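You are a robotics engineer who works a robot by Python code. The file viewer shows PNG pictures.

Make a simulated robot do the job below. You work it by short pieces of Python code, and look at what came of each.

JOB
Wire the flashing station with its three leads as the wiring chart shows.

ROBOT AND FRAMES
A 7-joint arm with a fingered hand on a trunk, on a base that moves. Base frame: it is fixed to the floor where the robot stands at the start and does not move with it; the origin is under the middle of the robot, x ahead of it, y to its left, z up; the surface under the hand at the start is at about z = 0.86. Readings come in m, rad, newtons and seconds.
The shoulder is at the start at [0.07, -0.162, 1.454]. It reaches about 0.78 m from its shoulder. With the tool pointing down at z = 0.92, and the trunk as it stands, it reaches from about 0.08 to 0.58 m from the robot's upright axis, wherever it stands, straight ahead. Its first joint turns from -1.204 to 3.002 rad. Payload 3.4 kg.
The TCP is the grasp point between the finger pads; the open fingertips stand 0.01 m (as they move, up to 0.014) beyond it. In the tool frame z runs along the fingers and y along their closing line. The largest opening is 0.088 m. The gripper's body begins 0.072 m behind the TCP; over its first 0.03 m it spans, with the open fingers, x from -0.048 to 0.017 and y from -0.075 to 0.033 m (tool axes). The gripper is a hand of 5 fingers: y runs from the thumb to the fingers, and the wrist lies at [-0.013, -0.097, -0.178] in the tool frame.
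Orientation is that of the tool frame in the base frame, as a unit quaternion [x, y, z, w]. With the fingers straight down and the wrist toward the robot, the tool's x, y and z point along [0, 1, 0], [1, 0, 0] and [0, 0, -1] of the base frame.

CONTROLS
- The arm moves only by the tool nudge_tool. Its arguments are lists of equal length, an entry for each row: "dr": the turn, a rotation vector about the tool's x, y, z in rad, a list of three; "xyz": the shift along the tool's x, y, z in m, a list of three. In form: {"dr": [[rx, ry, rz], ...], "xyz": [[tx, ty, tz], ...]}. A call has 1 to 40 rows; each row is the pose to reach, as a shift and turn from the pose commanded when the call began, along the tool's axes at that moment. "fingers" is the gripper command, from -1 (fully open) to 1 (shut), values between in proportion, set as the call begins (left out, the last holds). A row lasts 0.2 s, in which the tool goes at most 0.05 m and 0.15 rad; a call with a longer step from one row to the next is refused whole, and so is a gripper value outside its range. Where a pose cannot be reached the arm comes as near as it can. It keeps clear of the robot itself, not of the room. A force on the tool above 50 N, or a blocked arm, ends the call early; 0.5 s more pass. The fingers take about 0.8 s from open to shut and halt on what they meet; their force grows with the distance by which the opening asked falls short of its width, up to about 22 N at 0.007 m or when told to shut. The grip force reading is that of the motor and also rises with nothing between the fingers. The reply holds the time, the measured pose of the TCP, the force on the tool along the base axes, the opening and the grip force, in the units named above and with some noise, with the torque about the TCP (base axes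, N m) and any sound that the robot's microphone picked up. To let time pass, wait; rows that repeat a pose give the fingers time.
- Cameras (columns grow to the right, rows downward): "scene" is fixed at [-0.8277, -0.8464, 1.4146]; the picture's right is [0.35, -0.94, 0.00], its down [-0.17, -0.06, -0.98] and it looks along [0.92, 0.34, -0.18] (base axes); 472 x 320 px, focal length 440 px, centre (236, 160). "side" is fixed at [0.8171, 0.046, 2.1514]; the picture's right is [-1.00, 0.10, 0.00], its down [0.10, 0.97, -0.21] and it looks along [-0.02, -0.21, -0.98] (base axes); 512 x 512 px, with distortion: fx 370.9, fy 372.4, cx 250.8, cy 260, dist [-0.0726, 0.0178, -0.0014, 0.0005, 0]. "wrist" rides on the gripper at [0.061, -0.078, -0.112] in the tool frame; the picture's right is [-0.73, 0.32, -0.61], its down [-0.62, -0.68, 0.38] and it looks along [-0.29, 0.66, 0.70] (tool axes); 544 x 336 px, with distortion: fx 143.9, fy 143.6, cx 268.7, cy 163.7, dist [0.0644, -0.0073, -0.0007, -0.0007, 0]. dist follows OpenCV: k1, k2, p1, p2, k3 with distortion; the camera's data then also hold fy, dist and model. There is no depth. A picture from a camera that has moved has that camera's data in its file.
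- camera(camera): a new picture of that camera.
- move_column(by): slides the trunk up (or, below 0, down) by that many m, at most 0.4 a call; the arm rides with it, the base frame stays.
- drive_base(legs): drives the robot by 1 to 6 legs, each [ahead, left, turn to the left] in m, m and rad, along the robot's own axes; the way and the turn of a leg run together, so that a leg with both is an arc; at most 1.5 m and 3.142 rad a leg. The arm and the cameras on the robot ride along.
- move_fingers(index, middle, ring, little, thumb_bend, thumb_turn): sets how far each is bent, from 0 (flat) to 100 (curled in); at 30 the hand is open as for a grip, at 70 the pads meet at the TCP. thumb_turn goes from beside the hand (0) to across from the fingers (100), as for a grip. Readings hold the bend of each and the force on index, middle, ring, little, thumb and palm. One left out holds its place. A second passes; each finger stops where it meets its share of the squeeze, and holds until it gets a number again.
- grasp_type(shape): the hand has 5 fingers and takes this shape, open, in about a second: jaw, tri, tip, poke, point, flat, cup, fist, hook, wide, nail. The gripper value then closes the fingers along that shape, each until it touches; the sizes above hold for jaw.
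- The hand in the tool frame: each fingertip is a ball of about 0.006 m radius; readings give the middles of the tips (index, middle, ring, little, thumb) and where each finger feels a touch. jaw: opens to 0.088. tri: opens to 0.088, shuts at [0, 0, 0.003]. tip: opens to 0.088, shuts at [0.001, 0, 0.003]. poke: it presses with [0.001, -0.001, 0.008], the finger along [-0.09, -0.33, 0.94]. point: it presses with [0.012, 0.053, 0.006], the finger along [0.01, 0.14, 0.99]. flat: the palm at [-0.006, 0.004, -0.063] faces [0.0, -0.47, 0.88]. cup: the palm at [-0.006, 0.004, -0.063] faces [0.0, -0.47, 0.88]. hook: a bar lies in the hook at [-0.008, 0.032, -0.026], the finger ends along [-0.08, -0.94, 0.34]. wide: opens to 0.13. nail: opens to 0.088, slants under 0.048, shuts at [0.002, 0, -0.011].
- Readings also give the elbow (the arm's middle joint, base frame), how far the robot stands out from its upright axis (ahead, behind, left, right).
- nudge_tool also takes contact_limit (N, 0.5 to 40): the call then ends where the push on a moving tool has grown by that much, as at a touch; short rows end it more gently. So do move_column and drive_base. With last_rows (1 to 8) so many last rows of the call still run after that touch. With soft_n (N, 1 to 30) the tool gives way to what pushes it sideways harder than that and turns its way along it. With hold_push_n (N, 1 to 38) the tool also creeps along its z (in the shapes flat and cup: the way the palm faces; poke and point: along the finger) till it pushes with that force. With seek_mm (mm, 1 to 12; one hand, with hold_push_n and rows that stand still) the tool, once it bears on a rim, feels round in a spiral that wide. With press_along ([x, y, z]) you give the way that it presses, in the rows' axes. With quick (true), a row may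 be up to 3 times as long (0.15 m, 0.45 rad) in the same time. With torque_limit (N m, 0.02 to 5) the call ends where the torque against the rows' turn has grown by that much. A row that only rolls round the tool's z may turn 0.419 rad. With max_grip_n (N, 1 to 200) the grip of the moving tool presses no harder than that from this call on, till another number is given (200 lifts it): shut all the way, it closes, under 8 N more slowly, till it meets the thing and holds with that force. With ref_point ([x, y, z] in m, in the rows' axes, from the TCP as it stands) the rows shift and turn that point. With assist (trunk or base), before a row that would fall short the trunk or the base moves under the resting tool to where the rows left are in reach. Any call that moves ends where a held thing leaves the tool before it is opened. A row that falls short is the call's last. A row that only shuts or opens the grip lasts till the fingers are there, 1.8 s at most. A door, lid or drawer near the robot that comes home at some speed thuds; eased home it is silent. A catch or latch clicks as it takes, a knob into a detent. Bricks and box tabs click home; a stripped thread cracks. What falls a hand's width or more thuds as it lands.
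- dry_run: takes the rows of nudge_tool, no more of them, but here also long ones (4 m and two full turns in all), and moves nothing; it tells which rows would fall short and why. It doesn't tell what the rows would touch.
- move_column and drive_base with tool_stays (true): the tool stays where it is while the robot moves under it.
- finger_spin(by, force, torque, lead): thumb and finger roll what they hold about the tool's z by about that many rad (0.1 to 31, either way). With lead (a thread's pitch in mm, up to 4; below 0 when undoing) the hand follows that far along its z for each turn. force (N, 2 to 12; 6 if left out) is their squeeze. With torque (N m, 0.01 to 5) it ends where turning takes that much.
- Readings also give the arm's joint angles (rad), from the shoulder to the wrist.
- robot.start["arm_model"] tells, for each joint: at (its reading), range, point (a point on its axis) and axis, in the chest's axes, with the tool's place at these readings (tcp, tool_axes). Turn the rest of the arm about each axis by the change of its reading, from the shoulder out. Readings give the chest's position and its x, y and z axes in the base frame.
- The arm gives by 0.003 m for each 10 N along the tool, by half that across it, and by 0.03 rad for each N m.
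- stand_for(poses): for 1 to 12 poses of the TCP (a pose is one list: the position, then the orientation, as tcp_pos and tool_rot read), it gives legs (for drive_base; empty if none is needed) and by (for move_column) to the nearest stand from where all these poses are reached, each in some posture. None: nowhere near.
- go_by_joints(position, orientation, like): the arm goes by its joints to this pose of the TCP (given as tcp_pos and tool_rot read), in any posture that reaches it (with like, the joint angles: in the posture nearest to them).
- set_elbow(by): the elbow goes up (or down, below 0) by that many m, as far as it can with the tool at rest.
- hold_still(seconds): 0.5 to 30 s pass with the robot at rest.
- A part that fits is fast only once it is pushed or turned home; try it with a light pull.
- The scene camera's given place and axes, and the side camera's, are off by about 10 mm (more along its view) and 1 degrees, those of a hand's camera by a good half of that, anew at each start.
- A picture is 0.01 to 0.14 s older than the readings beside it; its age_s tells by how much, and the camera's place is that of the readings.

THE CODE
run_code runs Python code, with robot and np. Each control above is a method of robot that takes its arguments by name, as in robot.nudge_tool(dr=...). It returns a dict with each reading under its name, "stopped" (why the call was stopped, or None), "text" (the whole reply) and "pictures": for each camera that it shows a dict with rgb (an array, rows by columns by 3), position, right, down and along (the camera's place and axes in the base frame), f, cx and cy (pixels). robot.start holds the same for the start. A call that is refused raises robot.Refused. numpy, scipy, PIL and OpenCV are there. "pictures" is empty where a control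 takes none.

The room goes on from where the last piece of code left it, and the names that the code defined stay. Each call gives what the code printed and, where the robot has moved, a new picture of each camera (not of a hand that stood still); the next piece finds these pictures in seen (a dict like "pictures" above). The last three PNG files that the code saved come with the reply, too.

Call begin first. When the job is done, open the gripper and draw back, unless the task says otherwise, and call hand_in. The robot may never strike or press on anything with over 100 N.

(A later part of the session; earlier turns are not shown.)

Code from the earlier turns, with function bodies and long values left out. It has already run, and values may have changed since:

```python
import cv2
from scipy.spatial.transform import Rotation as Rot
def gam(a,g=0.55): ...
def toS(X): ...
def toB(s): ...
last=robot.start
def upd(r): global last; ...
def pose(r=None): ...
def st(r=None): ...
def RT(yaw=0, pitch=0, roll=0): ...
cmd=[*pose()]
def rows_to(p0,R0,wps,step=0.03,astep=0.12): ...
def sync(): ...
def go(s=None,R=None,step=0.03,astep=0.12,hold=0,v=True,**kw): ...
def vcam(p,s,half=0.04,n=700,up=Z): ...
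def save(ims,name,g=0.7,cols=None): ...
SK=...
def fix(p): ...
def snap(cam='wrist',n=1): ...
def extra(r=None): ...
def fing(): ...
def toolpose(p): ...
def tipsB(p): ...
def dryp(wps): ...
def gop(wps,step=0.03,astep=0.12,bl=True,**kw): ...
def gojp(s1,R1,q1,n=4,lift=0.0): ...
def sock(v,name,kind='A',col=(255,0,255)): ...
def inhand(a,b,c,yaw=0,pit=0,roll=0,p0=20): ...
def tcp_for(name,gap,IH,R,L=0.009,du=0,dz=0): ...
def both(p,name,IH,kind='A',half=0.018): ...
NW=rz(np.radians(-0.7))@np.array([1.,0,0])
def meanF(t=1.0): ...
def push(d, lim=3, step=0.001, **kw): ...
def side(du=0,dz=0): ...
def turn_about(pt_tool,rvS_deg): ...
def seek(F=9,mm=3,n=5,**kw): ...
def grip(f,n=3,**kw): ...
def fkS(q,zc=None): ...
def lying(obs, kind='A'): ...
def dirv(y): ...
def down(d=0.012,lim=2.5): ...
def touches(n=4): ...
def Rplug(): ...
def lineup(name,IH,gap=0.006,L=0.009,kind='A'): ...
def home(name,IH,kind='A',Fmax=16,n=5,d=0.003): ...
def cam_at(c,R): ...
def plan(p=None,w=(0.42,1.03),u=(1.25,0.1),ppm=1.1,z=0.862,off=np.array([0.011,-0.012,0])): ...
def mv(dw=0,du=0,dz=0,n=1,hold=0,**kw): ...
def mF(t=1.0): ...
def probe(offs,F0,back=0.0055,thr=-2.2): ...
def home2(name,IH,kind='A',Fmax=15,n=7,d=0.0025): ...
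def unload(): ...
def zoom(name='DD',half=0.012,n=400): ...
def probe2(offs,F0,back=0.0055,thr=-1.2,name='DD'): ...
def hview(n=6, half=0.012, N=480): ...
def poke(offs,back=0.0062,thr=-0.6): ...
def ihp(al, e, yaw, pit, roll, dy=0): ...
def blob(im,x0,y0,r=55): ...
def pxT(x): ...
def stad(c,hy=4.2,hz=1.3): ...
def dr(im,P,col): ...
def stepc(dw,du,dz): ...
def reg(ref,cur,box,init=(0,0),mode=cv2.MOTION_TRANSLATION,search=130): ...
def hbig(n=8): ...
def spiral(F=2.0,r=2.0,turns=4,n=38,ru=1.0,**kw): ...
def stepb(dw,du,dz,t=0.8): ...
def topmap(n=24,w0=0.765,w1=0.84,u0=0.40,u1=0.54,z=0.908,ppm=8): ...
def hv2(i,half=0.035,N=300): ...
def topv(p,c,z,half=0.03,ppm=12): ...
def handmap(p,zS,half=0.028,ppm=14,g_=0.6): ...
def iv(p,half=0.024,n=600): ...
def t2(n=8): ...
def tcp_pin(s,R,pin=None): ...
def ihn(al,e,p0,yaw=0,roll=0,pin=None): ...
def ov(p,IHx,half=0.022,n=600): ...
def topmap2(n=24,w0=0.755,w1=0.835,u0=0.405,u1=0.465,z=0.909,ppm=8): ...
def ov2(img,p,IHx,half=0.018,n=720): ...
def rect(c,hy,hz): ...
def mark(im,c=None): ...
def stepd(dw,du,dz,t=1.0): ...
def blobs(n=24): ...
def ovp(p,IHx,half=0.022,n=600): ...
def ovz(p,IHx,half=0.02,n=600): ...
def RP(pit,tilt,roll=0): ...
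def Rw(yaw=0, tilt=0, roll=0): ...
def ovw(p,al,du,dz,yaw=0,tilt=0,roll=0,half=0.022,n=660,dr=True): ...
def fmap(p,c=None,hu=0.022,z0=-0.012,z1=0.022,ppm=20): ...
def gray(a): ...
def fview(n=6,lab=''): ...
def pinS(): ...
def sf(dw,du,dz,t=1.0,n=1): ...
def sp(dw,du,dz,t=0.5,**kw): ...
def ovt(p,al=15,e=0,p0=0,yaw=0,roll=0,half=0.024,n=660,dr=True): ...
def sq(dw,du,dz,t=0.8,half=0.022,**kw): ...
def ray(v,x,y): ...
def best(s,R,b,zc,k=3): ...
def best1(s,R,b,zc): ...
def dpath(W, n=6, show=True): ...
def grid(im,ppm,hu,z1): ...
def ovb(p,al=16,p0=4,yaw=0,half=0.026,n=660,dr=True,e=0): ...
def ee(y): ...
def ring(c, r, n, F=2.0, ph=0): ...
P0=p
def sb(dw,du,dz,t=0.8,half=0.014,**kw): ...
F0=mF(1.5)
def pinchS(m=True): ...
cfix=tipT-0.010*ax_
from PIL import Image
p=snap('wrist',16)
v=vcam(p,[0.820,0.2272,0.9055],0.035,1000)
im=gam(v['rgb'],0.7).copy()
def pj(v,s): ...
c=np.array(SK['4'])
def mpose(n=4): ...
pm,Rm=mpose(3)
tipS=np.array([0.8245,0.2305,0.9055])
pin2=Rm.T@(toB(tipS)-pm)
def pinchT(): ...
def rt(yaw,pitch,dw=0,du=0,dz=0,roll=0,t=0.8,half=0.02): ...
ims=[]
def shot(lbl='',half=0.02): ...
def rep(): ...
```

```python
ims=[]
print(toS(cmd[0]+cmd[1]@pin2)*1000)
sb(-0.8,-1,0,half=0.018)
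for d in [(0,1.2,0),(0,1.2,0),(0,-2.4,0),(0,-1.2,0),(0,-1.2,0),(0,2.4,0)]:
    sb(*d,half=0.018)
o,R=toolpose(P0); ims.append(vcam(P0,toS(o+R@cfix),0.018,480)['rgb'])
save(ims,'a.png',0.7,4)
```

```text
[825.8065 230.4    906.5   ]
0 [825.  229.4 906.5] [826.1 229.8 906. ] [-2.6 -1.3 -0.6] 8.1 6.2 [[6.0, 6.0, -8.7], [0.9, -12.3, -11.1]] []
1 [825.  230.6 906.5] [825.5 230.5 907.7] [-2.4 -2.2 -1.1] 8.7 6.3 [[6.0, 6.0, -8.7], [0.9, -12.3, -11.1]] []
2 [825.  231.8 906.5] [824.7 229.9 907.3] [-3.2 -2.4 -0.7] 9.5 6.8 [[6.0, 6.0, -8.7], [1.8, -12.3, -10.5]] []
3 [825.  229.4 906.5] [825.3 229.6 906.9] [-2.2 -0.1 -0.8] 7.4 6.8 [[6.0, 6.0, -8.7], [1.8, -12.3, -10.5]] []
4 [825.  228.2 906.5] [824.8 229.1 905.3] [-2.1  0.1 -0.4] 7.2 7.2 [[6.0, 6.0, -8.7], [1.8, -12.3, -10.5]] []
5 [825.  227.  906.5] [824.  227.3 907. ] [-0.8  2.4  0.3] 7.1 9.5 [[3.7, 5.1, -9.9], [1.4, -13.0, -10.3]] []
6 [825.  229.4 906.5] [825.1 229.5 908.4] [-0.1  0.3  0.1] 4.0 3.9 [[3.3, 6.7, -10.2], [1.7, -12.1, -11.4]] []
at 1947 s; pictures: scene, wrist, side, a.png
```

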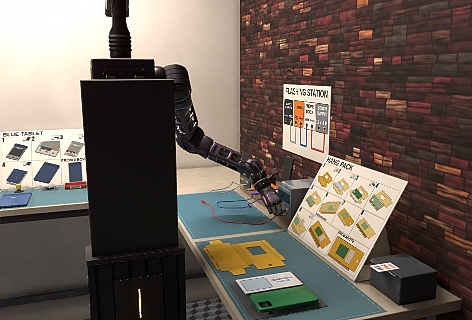

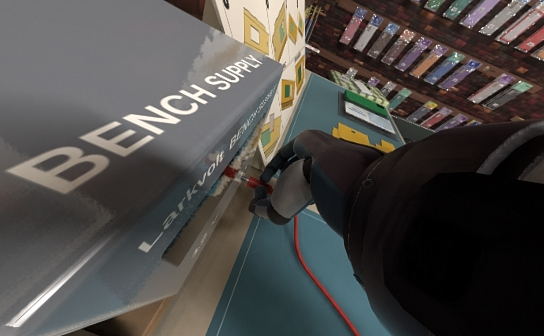

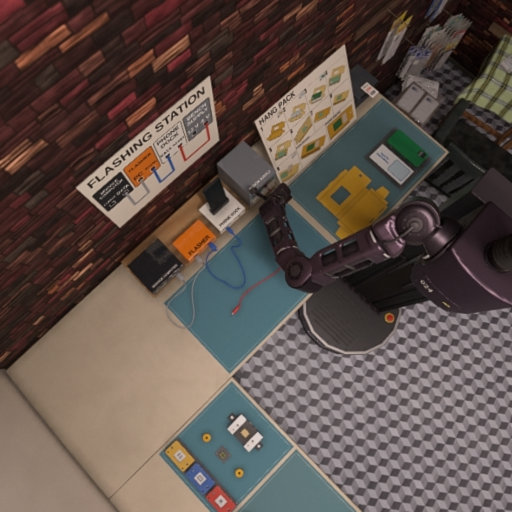

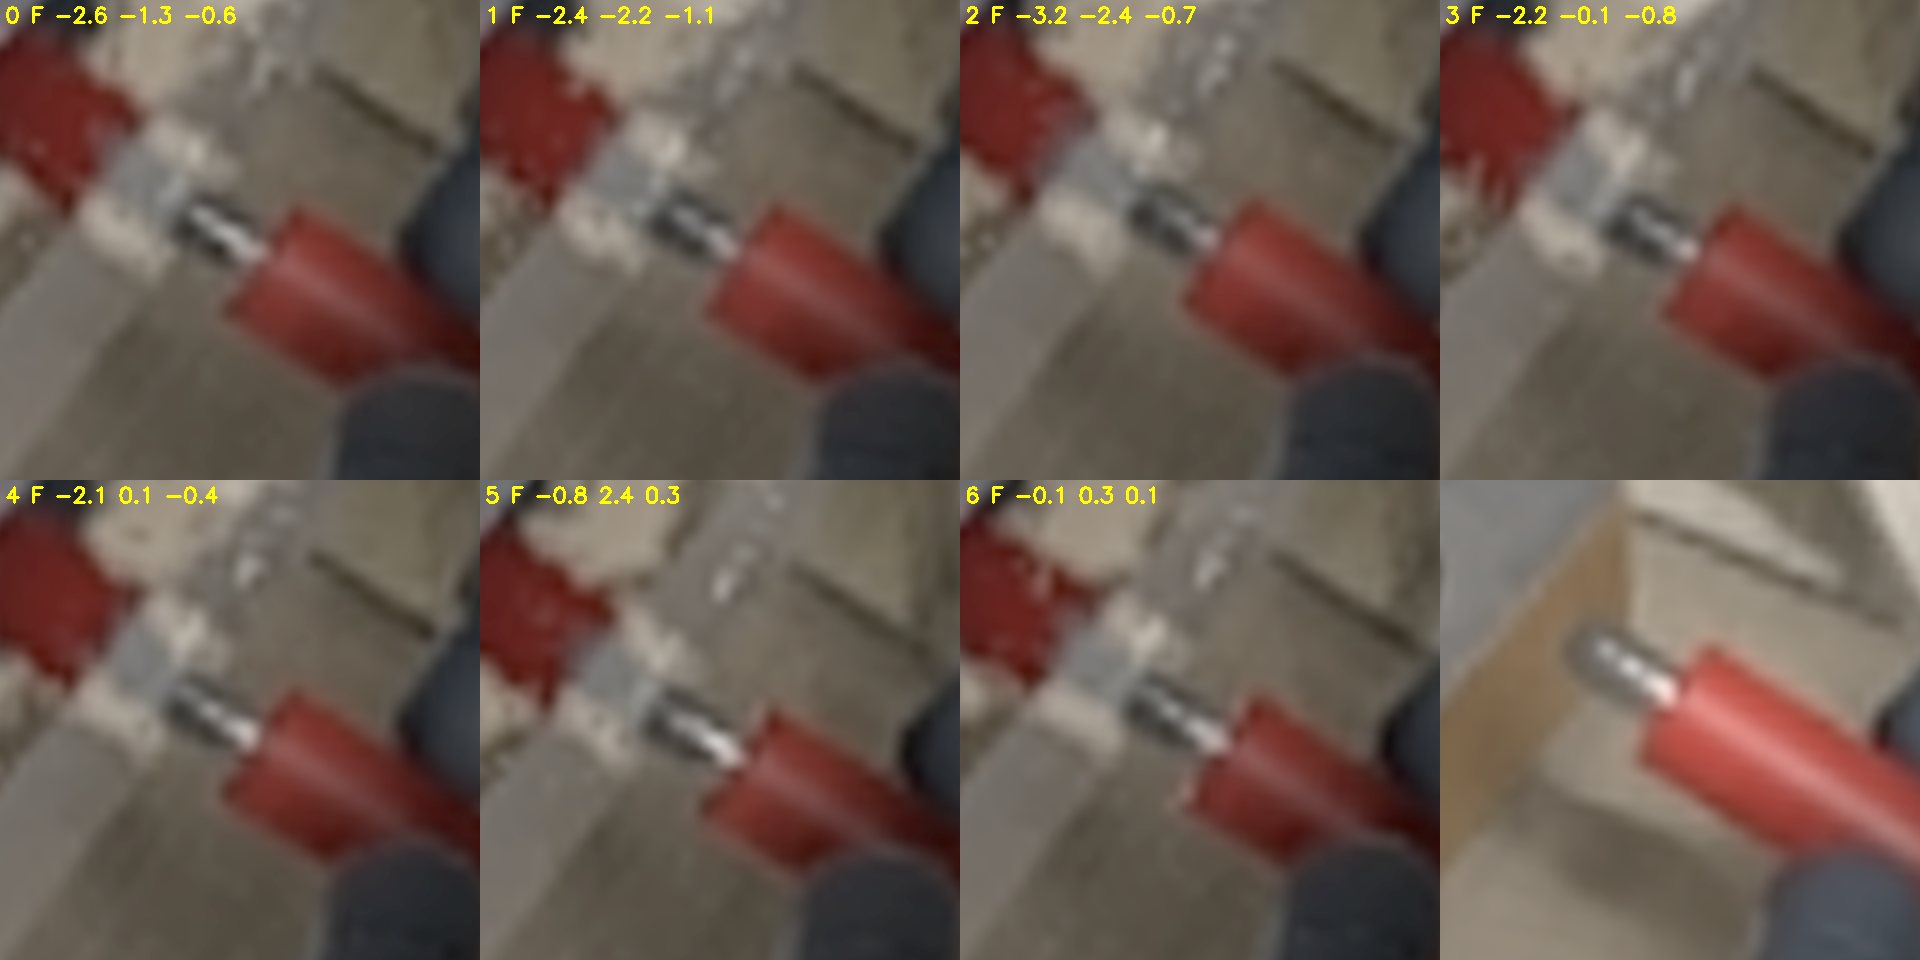

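```python
ims=[]
F=mF(0.6); rep()
F=sb(0.8,-0.4,0,half=0.018,max_grip_n=9); rep()
for k in range(5):
    F=sb(0.8,0,0,t=0.5,half=0.018); rep()
    if F[0]<-6: break
save(ims,'a.png',0.7,3)
```

```text
tip [825.  229.6 908.4] pinch [798.3 229.1 906.9] [ 1.  -3.  -6.8] F [ 0.4  0.3 -0.9] 4.0 4.0 0.003
0 [825.8 229.  906.5] [825.2 229.7 908.3] [0.1 0.6 0.3] 4.9 5.0 [[3.1, 6.0, -9.3], [1.7, -12.1, -11.4]] []
tip [825.2 229.7 908.3] pinch [798.2 229.3 905.8] [ 0.4 -3.  -6. ] F [ 0.3  0.7 -0.2] 4.9 5.0 0.0021
1 [826.6 229.  906.5] [825.9 228.1 906.7] [-1.7  0.2 -0. ] 5.0 4.7 [[3.1, 6.0, -9.3], [0.0, -12.0, -10.5]] []
tip [825.9 228.1 906.7] pinch [798.9 227.6 904. ] [ 0.4 -2.9 -5.8] F [-1.1 -0.2 -0.4] 5.0 4.7 0.0025
2 [827.4 229.  906.5] [826.8 228.8 906.7] [-2.5 -0.8 -0.4] 9.3 8.6 [[3.2, 6.1, -9.3], [0.1, -10.9, -11.0]] []
tip [826.8 228.8 906.7] pinch [799.5 227.9 904. ] [ 0.1 -2.5 -5.8] F [-2.2  0.6  0.1] 9.3 8.6 0.0021
3 [828.2 229.  906.5] [826.7 228.8 906.9] [-2.2 -0.3 -0.5] 9.3 8.7 [[3.2, 6.1, -9.3], [0.1, -10.9, -11.0]] []
tip [826.7 228.8 906.9] pinch [799.5 228.1 904.1] [ 0.1 -2.7 -5.8] F [-2.5  0.1 -0. ] 9.3 8.7 0.0021
4 [829.  229.  906.5] [827.3 228.8 906.2] [-4.4 -0.6 -0.6] 8.7 9.2 [[3.2, 6.1, -9.3], [0.1, -10.9, -11.0]] []
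tip [827.3 228.8 906.2] pinch [800.3 227.9 903.3] [ 0.4 -2.6 -5.5] F [-4.9  0.4 -0.8] 8.7 9.2 0.002
5 [829.8 229.  906.5] [828.4 229.1 906.6] [-4.3  0.2 -0.1] 8.2 9.2 [[3.6, 5.9, -11.3], [1.2, -10.4, -10.8]] []
tip [828.4 229.1 906.6] pinch [801.1 227.9 904.5] [ 0.2 -2.2 -6.4] F [-5.2  0.   0.1] 8.2 9.2 0.0024
at 1954 s; pictures: scene, wrist, side, a.png
```

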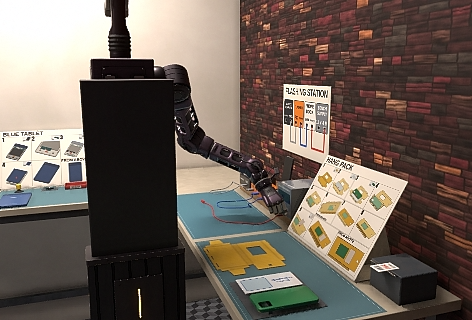

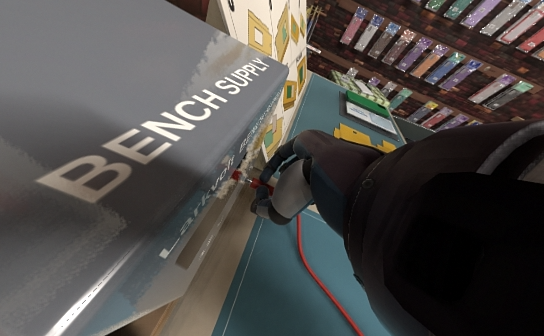

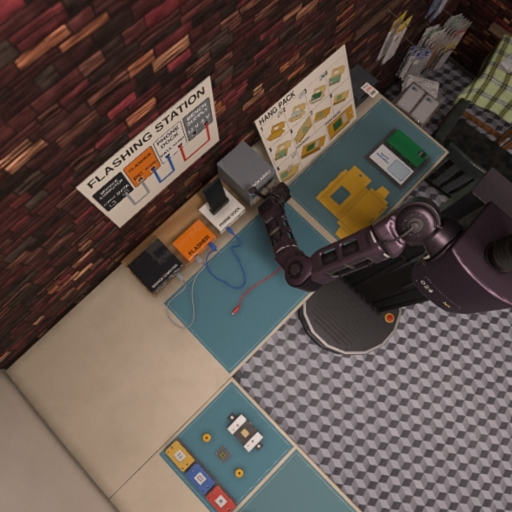

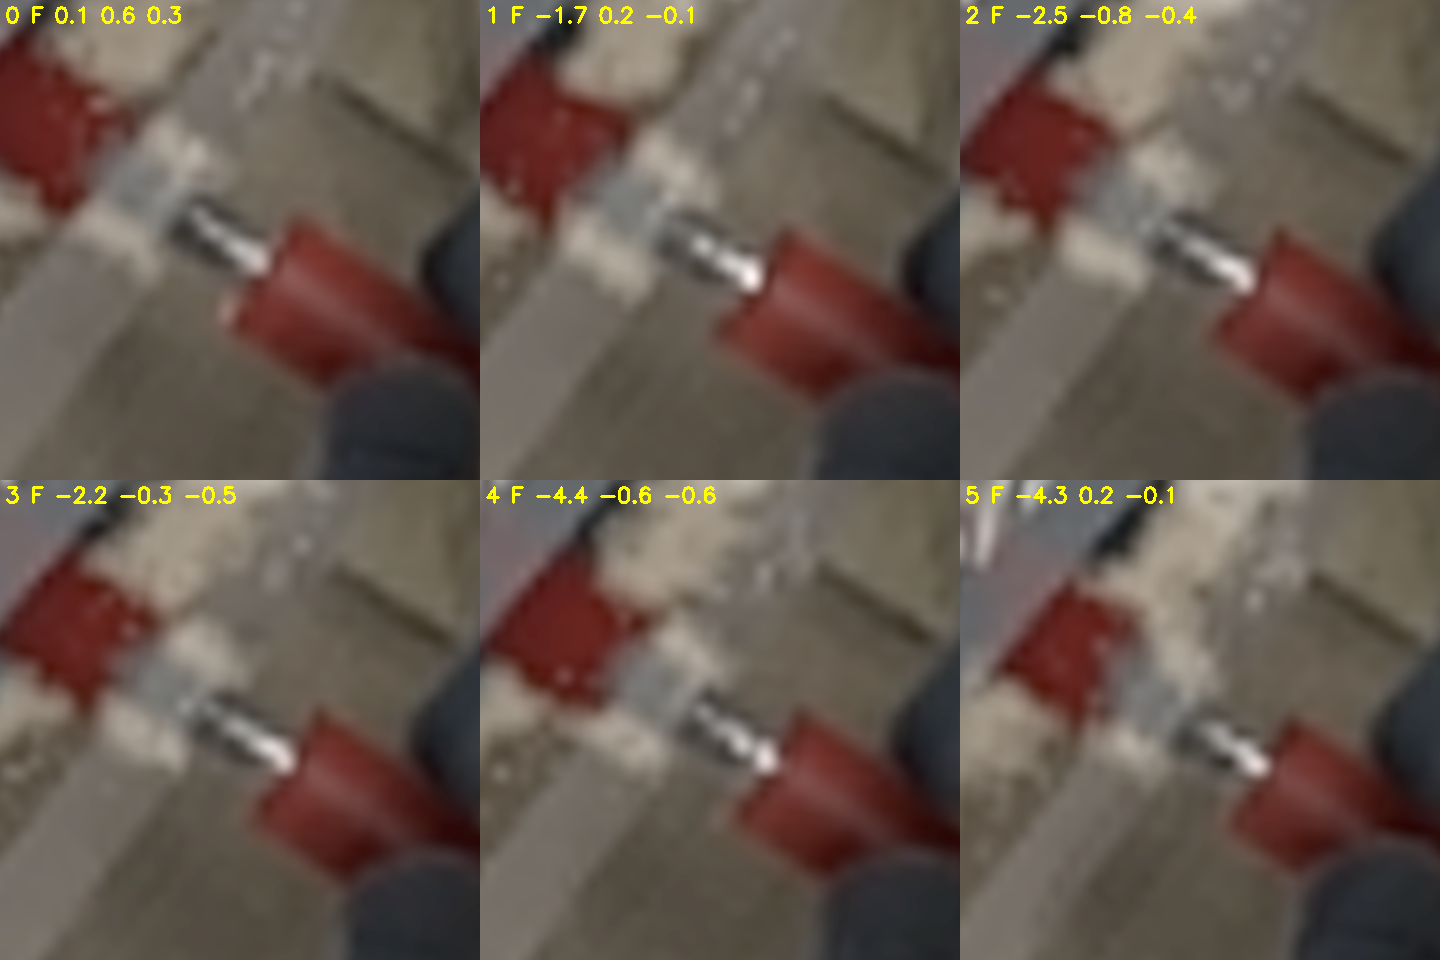

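```python
F=mF(0.5); rep()
ps=snap('scene',40); print(toS(ps['position']))
v=vcam(ps,[0.81,0.229,0.905],0.06,800)
p=snap('wrist',12); v2=vcam(p,[0.812,0.229,0.9055],0.03,800)
Image.fromarray(np.hstack([gam(v['rgb'],0.6),gam(v2['rgb'],0.6)])).save('a.png')
```

```text
tip [828.4 229.  906.5] pinch [801.2 228.  905. ] [ 0.6 -2.4 -6.9] F [-4.8  0.2 -0.5] 8.1 9.0 0.0024
[ 0.1225 -1.1775  1.4146]
shot 275
at 1955 s; pictures: scene, wrist, side, a.png
```

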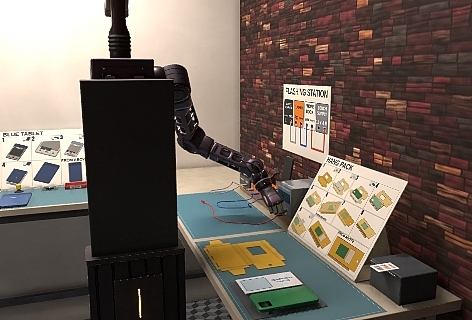

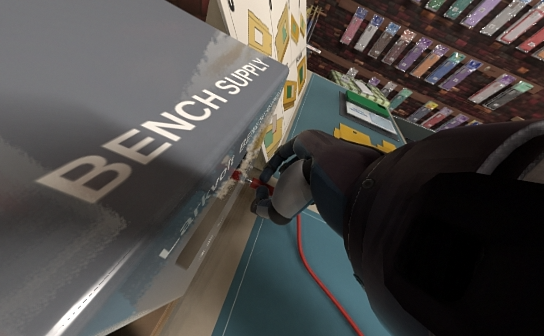

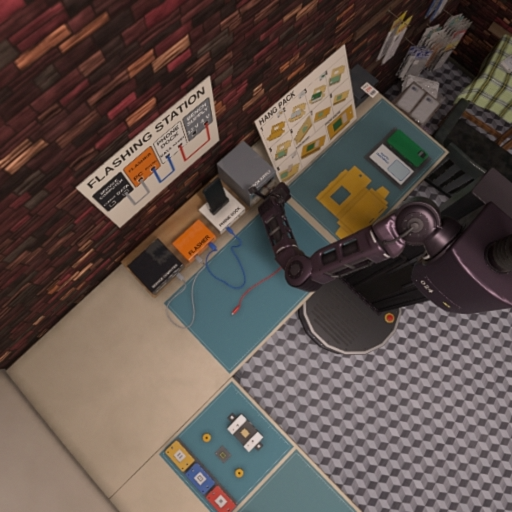

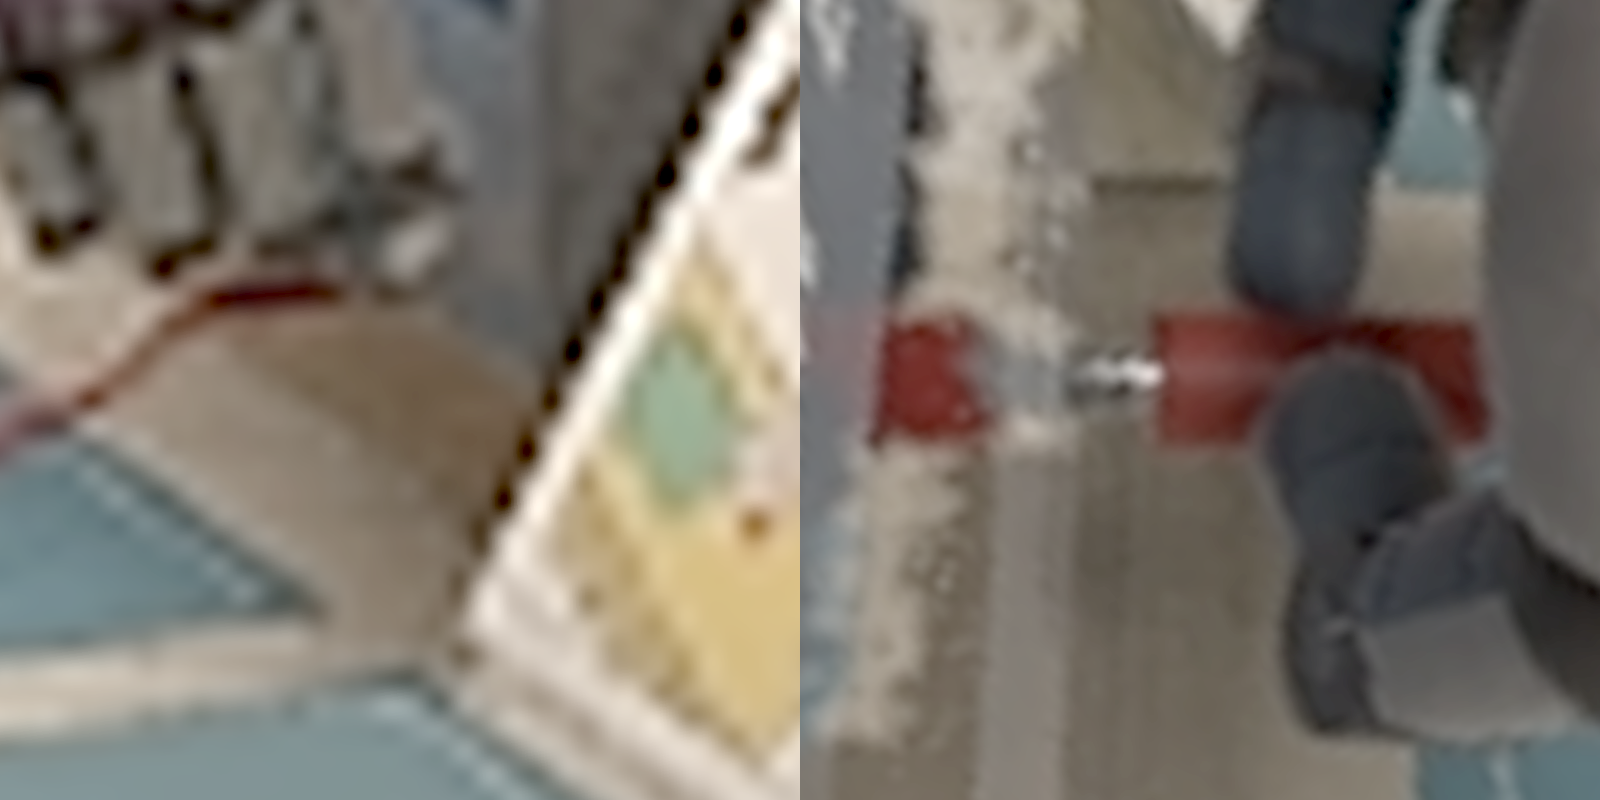

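```python
ims=[]
def ev(lbl='',half=0.024,n=6,c=(0.812,0.229,0.9055),N=600):
    ps=[robot.camera(camera='wrist')['pictures']['wrist'] for i in range(n)]
    p=dict(ps[-1]); p['rgb']=np.mean([a['rgb'] for a in ps],0).round().astype(np.uint8)
    p['tp'],p['tR']=pose(); p=fix(p)
    o=p['position']; d=toB(c)-o; d/=np.linalg.norm(d); up=np.cross(-toB(NW),d)   # picture's right = -NW
    v=vcam(p,c,half,N,up=up if up[2]>0 else -up); im=v['rgb'].copy()
    cv2.putText(im,'%d %s'%(len(ims),lbl),(5,22),0,0.7,(255,255,0),2); ims.append(im); return im
r=upd(robot.nudge_tool(dr=[[0,0,0]]*2,xyz=[[0,0,0]]*2,fingers=1,max_grip_n=18)); rep(); ev()
for k in range(2):
    mv(0.0012); F=mF(0.5)-F0; rep(); print(F.round(1),np.array(last['fingertips'])[[0,4]]*1000,extra()); ev('F %.1f'%F[0])
    if min(last['finger forces'][0],last['finger forces'][4])<2: break
save(ims,'a.png',0.7,3)
```

```text
tip [830.1 228.4 907.2] pinch [802.6 227.2 904.4] [-0.2 -2.2 -5.8] F [-3.   1.4  0.2] 15.8 17.3 0.0019
tip [830.1 228.4 907.1] pinch [802.1 228.2 904.2] [-0.7 -3.1 -6. ] F [-5.   0.2  1. ] 16.3 17.6 0.0015
[-5.1  0.8  0.9] [[  3.1   6.   -9.1]
 [  1.2 -10.4 -10.8]] []
tip [830.3 228.5 906.7] pinch [802.9 227.4 903.6] [-0.2 -2.4 -5.6] F [-7.3  1.5  1.3] 16.3 17.7 0.0015
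[-7.2  0.2  0.6] [[  3.1   6.   -9.1]
 [  1.2 -10.4 -10.8]] []
at 1957 s; pictures: scene, wrist, side, a.png
```

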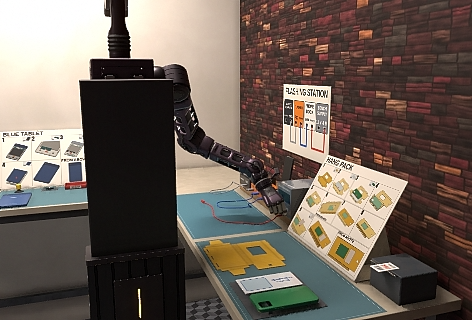

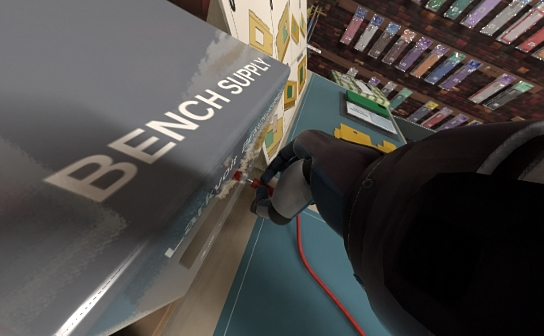

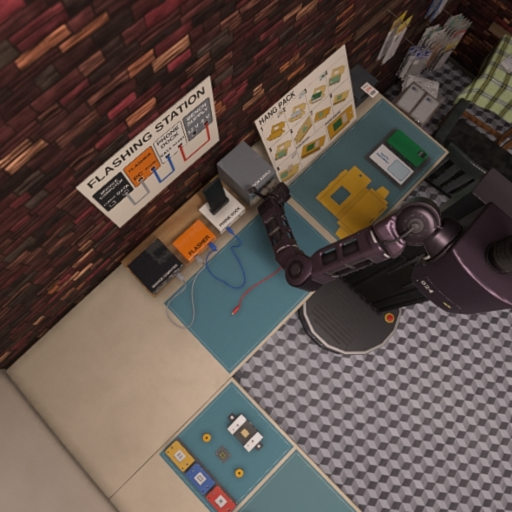

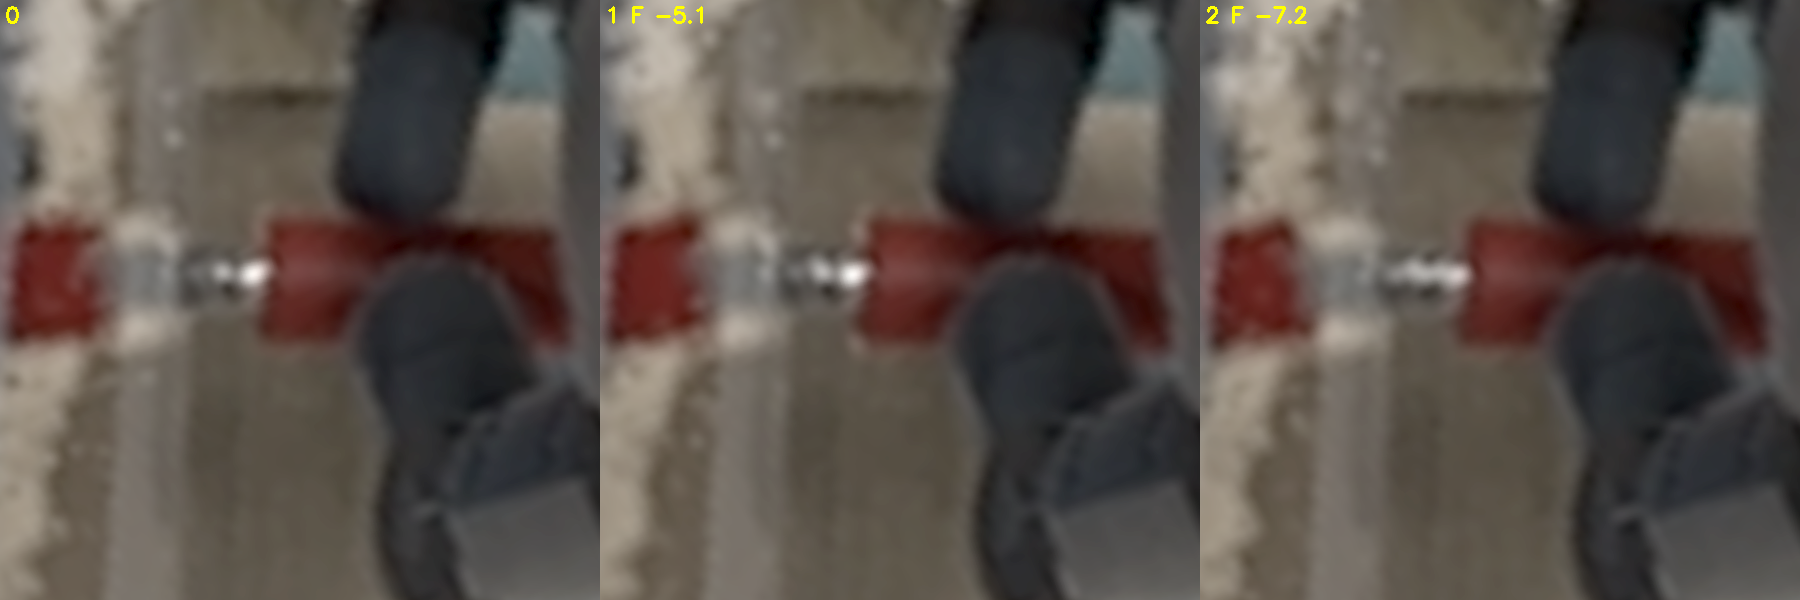

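```python
ims=[]
for k in range(3):
    mv(0.0013,0,0.001 if k==0 else 0,max_grip_n=22); F=mF(0.5)-F0; rep(); print(F.round(1),(np.array(last['fingertips'])[[0,4]]*1000).tolist(),extra()); ev('F %.1f'%F[0])
    if min(last['finger forces'][0],last['finger forces'][4])<2: break
save(ims,'a.png',0.7,3)
```

```text
tip [832.5 230.1 906.4] pinch [803.9 229.  903.8] [-1.  -2.3 -6.4] F [-6.8  0.4 -0.9] 20.1 20.9 0.0009
[-6.5  0.3  0.3] [[3.1, 6.0, -9.1], [0.1, -10.8, -12.200000000000001]] []
tip [832.4 230.2 906.5] pinch [803.2 228.3 904.1] [-1.6 -1.5 -6.8] F [-8.2 -0.3  0.8] 20.7 20.2 0.0004
[-8.  -0.8 -0.4] [[3.1, 6.0, -9.1], [-0.3, -10.3, -11.6]] []
tip [833.1 230.  906.2] pinch [804.1 228.6 903.1] [-1.6 -1.8 -6. ] F [-9.7 -0.8  1. ] 20.1 20.3 0.0004
[-10.3  -0.4   0.5] [[3.1, 6.0, -9.1], [-0.3, -10.3, -11.6]] []
at 1960 s; pictures: scene, wrist, side, a.png
```

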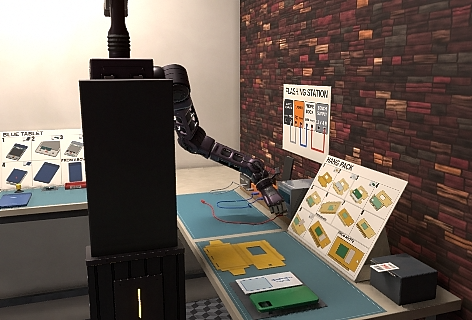

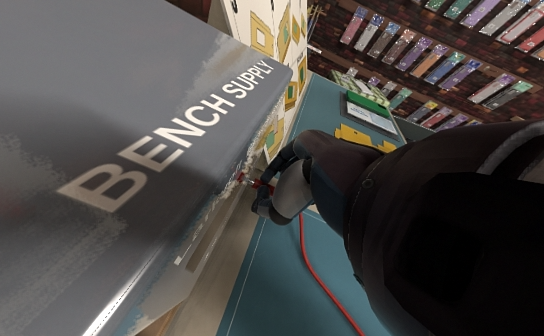

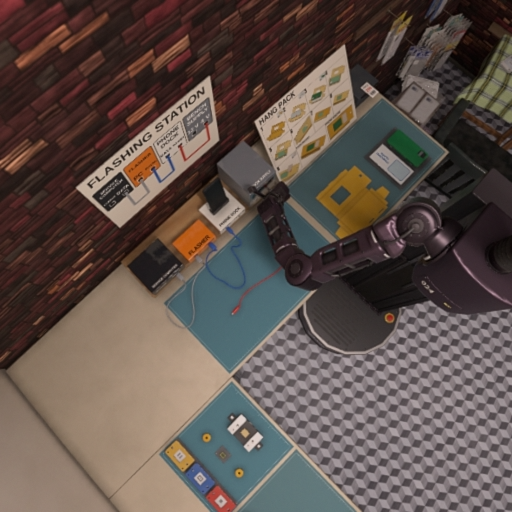

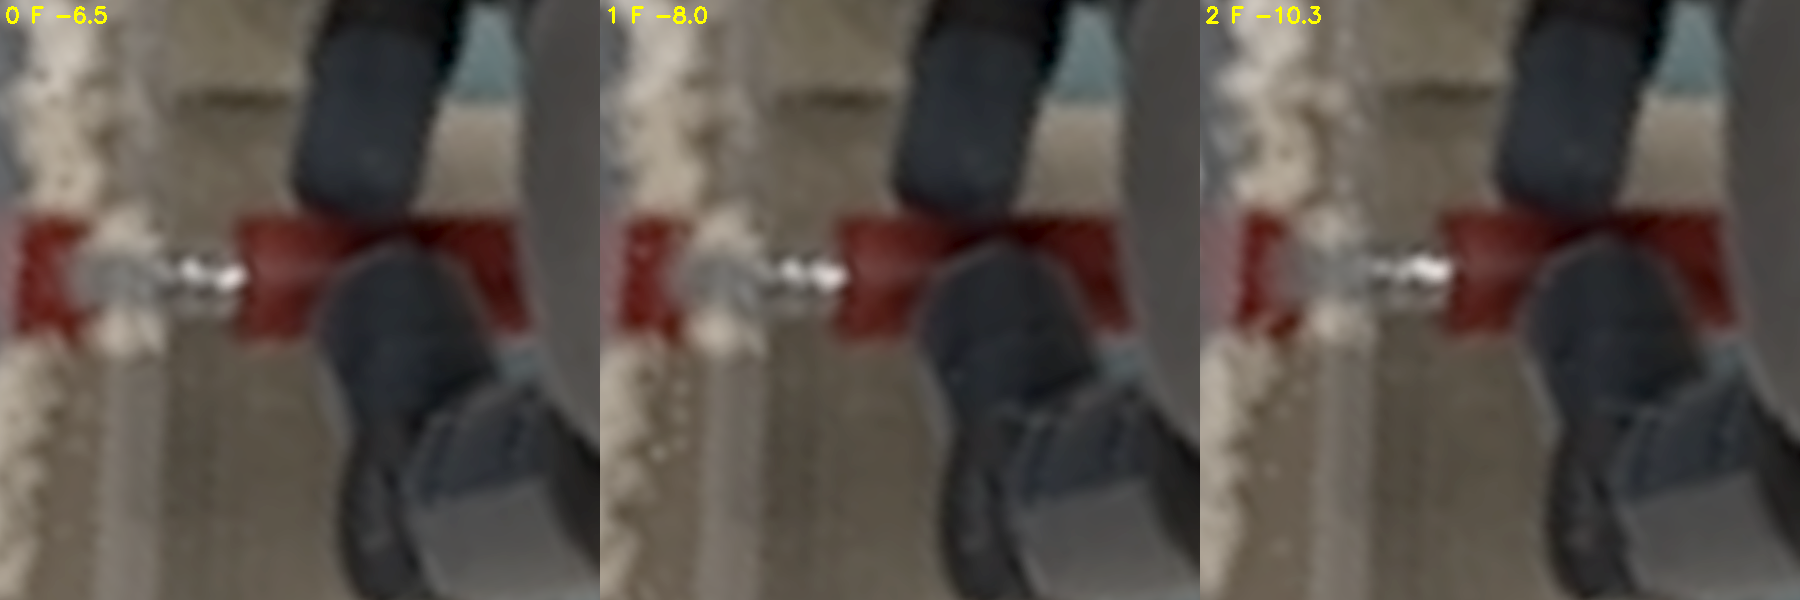

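```python
ims=[]
for k in range(3):
    mv(0.0013,0,0.0005 if k==0 else 0); F=mF(0.5)-F0; rep(); print(F.round(1),(np.array(last['fingertips'])[[0,4]]*1000).tolist(),extra()); ev('F %.1f'%F[0])
    if min(last['finger forces'][0],last['finger forces'][4])<2: break
save(ims,'a.png',0.7,3)
```

```text
tip [832.8 229.5 907.7] pinch [804.  228.1 905. ] [-1.3 -2.  -6.3] F [-11.3  -0.4   0.4] 19.5 20.3 0.0006
[-11.2  -0.8   0.3] [[3.1, 6.0, -9.1], [-0.9, -10.0, -11.9]] []
tip [835.5 228.8 907.6] pinch [807.  227.8 905.6] [-0.8 -2.3 -6.8] F [-12.   -1.    1.2] 20.0 21.0 0.0008
[-10.9  -0.8   0.8] [[2.8, 5.7, -10.0], [-0.9, -10.0, -11.9]] []
tip [835.7 228.7 907.4] pinch [807.  227.5 905. ] [-1.  -2.2 -6.6] F [-12.5  -0.    1.1] 19.2 21.8 0.0017
[-13.3   0.4   1.2] [[3.2, 5.7, -10.1], [-0.9, -10.0, -11.9]] []
at 1963 s; pictures: scene, wrist, side, a.png
```

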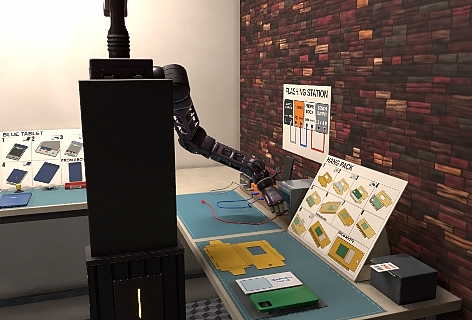

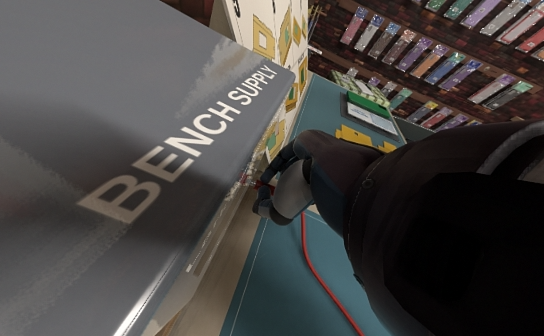

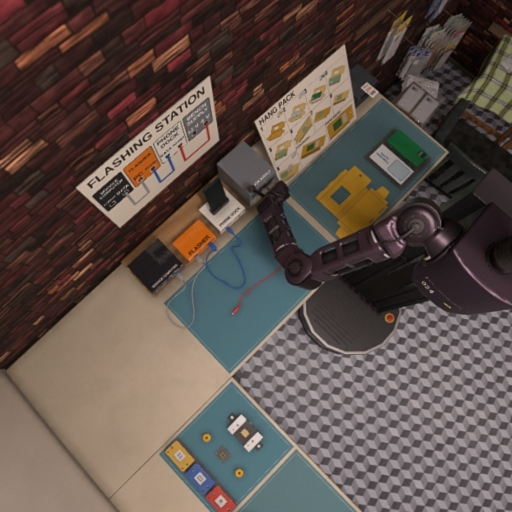

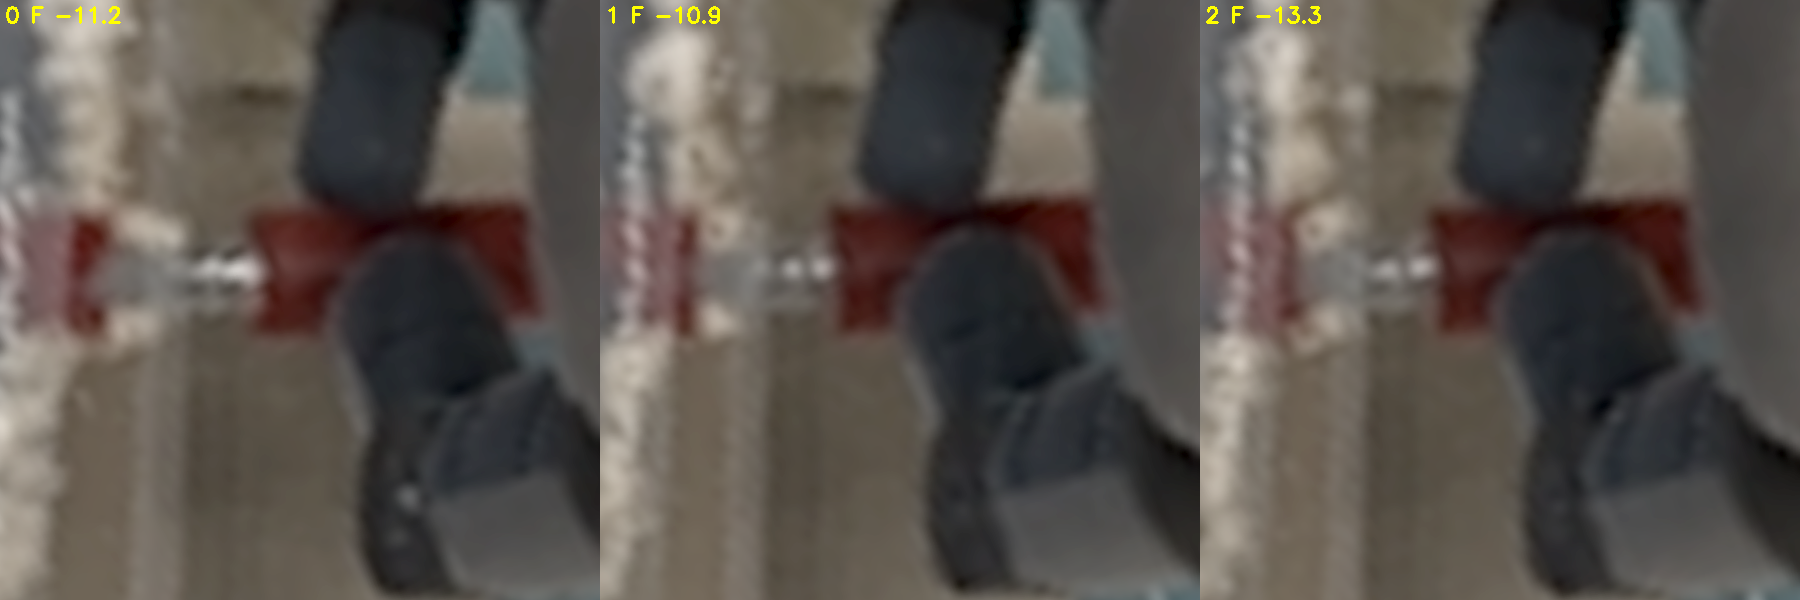

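```python
T=[]
for k in range(3):
    upd(robot.hold_still(seconds=0.5)); T.append(last.get('torque',last.get('contact torque')))
print(last['text']); print(T)
print(toS(seen['wrist']['position']))
```

```text
time_s: 1964.6
tcp_pos: [0.6908, -0.4797, 0.8993]
tool_rot: [0.882, -0.434, 0.166, 0.082]
contact_force: [-8.2, 10.2, 1.3]
mean force: [-7.99, 10.24, 1.43]
ft_torque: [-0.03, -0.06, 0.02]
opening: 0.0017
grip_force: 22.0
shape: nail
bend: [75.0, 100.0, 100.0, 100.0, 50.0, 100.0]
finger forces: [19.3, 0.0, 0.0, 0.1, 21.9, 0.0]
fingertips: [[0.0032, 0.0057, -0.0101], [-0.0073, -0.0022, -0.0495], [-0.0205, -0.0026, -0.0551], [-0.0302, -0.0054, -0.0586], [-0.0009, -0.01, -0.0119]]
touch: [[0.0002, 0.0031, -0.006], -, -, -, [-0.0016, -0.0081, -0.0074]]
joint angles: [0.845, 0.276, 2.194, 1.445, -1.553, -0.691, 1.642]
elbow: [0.6604, -0.1307, 1.1751]
trunk travel left (down, up): [-0.866, 0.074]
robot x, y, heading: [0.276, -0.0983, 0.692]
stands out: [0.351, 0.261, 0.261, 0.585]
chest position: [0.2738, -0.0988, 1.3792]
chest axes: [[0.7701, 0.6379, -0.0002], [-0.6379, 0.7701, -0.0009], [-0.0004, 0.0008, 1.0]]
[None, None, None]
[0.8283 0.3004 1.026 ]
at 1965 s; pictures: scene, wrist, side
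```

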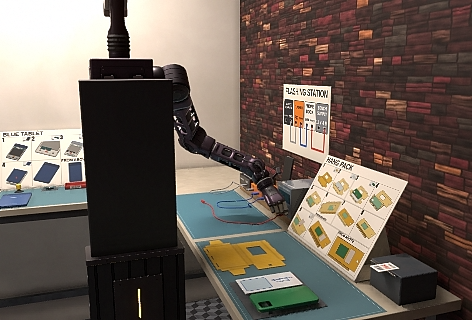

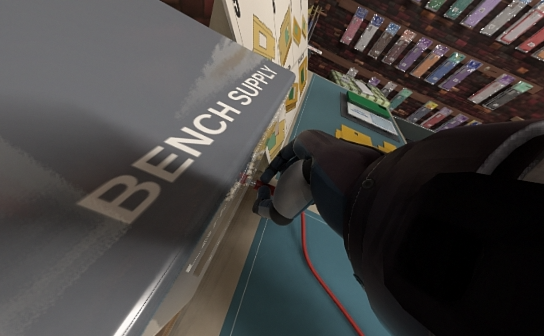

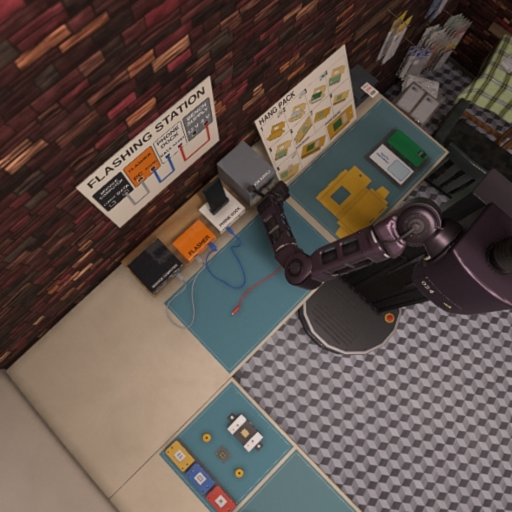

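```python
pm,Rm=mpose(2)
pin2=Rm.T@(toB([0.8255,0.2290,0.9060])-pm); print(pin2, toS(cmd[0]-pm)*1000)
ims=[]
def rt(yaw,pitch,dw=0,du=0,dz=0,roll=0,t=0.5):
    tip=toS(cmd[0]+cmd[1]@pin2)+NW*dw/1000+np.array([0,du,dz])/1000; R=RT(yaw,pitch,roll)
    go(tcp_pin(tip,R,pin2),R,step=0.003,astep=0.03,v=False); F=mF(t)-F0; a,b=pose()
    print(len(ims),(yaw,pitch),'tipcmd',(tip*1000).round(1),'tip',pinS().round(1),'pinch',(toS(a+b@pinchT())*1000).round(1),(pinchT()*1000).round(1),'F',F.round(1),toS(last['ft_torque']).round(2),last['finger forces'][0],last['finger forces'][4],last['opening'],extra())
    ev('F %.1f %.1f %.1f'%tuple(F)); return F
import types
_go=go
def go(s=None,R=None,step=0.03,astep=0.12,hold=0,v=True,tol=0.006,**kw):
    p=cmd[0] if s is None else toB(s); R=cmd[1] if R is None else R
    while True:
        dr,xyz=rows_to(cmd[0],cmd[1],[(p,R)],step,astep)
        dr+= [dr[-1]]*hold; xyz+=[xyz[-1]]*hold
        more=len(dr)>40
        dr,xyz=dr[:40],xyz[:40]
        r=upd(robot.nudge_tool(dr=dr,xyz=xyz,**kw))
        cmd[:]=[cmd[0]+cmd[1]@np.array(xyz[-1]),cmd[1]@Rot.from_rotvec(dr[-1]).as_matrix()]
        pm,Rm=pose()
        ep=np.linalg.norm(pm-cmd[0]);er=np.linalg.norm(Rot.from_matrix(Rm.T@cmd[1]).as_rotvec())
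        if r['stopped'] or ep>tol+0.0005*np.linalg.norm(r['contact_force']) or er>0.04:
            print('OFF',round(ep,4),round(er,3),r['stopped'],[l for l in r['text'].split('\n') if l.split(':')[0] not in r]); sync(); break
        if not more: break
    if v: st()
    return r
rt(-3,18.5,dw=-1)
rt(-4,15.5)
save(ims,'a.png',0.7,2)
```

```text
[ 0.0164 -0.0043 -0.0007] [4.3634 0.1081 0.4421]
0 (-3, 18.5) tipcmd [828.8 229.1 906.5] tip [823.9 231.  906.7] pinch [805.3 229.9 906.4] [-1.2 -2.3 -6.3] F [-11.8   0.2   0.8] [-0.02 -0.12  0.01] 20.2 22.2 0.0018 []
1 (-4, 15.5) tipcmd [828.8 229.1 906.5] tip [829.3 231.3 908.2] pinch [nan nan nan] [nan nan nan] F [-9.1  2.5  2.2] [ 0.01 -0.01  0.01] 0.0 0.0 0.0 []
at 1968 s; pictures: scene, wrist, side, a.png
```

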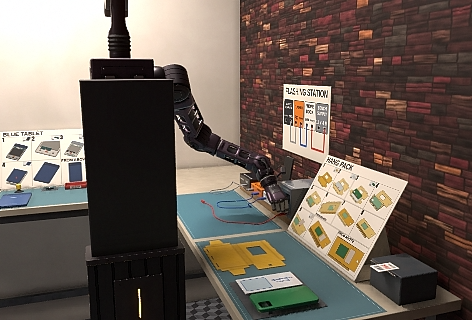

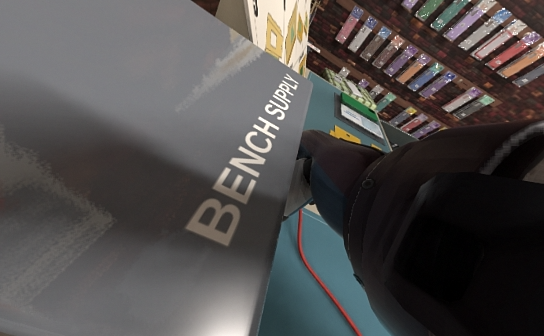

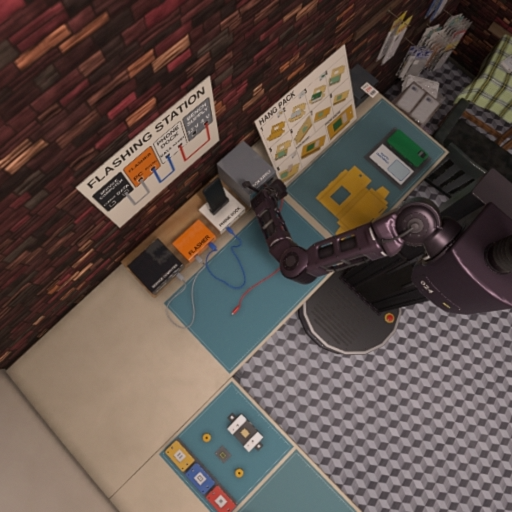

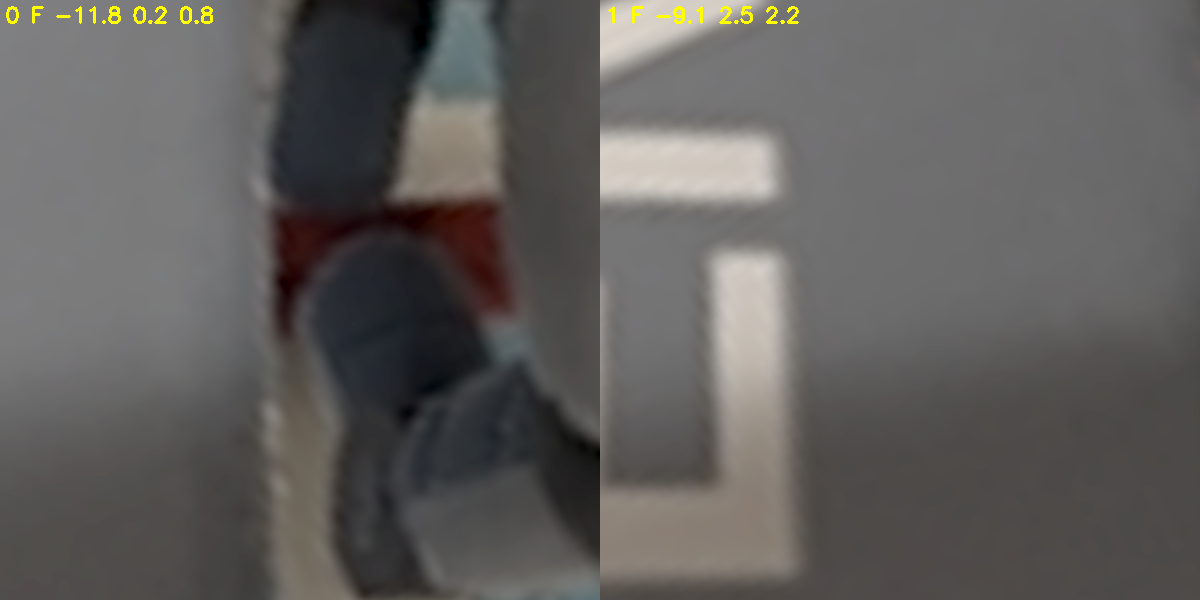

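```python
print(mF(0.5)-F0); fing()
tm=topmap(24,0.765,0.845,0.19,0.27,0.906,8)
sync(); mv(-0.003,0,0.012,n=3)
go(toS(cmd[0])+[-0.02,0,0.01],RT(0,30),step=0.01,astep=0.06)
ims=[]; ev(half=0.04,N=640,n=8)
Image.fromarray(np.hstack([gam(tm,0.6)[:640,:640],gam(ims[0],0.6)])).save('a.png')
```

```text
[-2.0108  5.9065  4.81  ]
tips [[0.0039, -0.0022, -0.0123], [-0.0073, -0.0022, -0.0495], [0.0029, -0.01, -0.0097]] ff [0.0, 0.1, 0.1, 0.0, 0.0, 0.0] bend [78.0, 100.0, 100.0, 100.0, 51.0, 100.0] {} []
STOP stopped in row 3: the held thing left the tool; the commanded pose is now the measured one
t 1971.8 stop None S [0.7917 0.2281 0.9195] F [0.2 0.1 0. ] open 0.0 grip 22.2 q [ 0.88  0.13  2.19  1.65 -1.38 -0.55  1.57]
at 1976 s; pictures: scene, wrist, side, a.png
```

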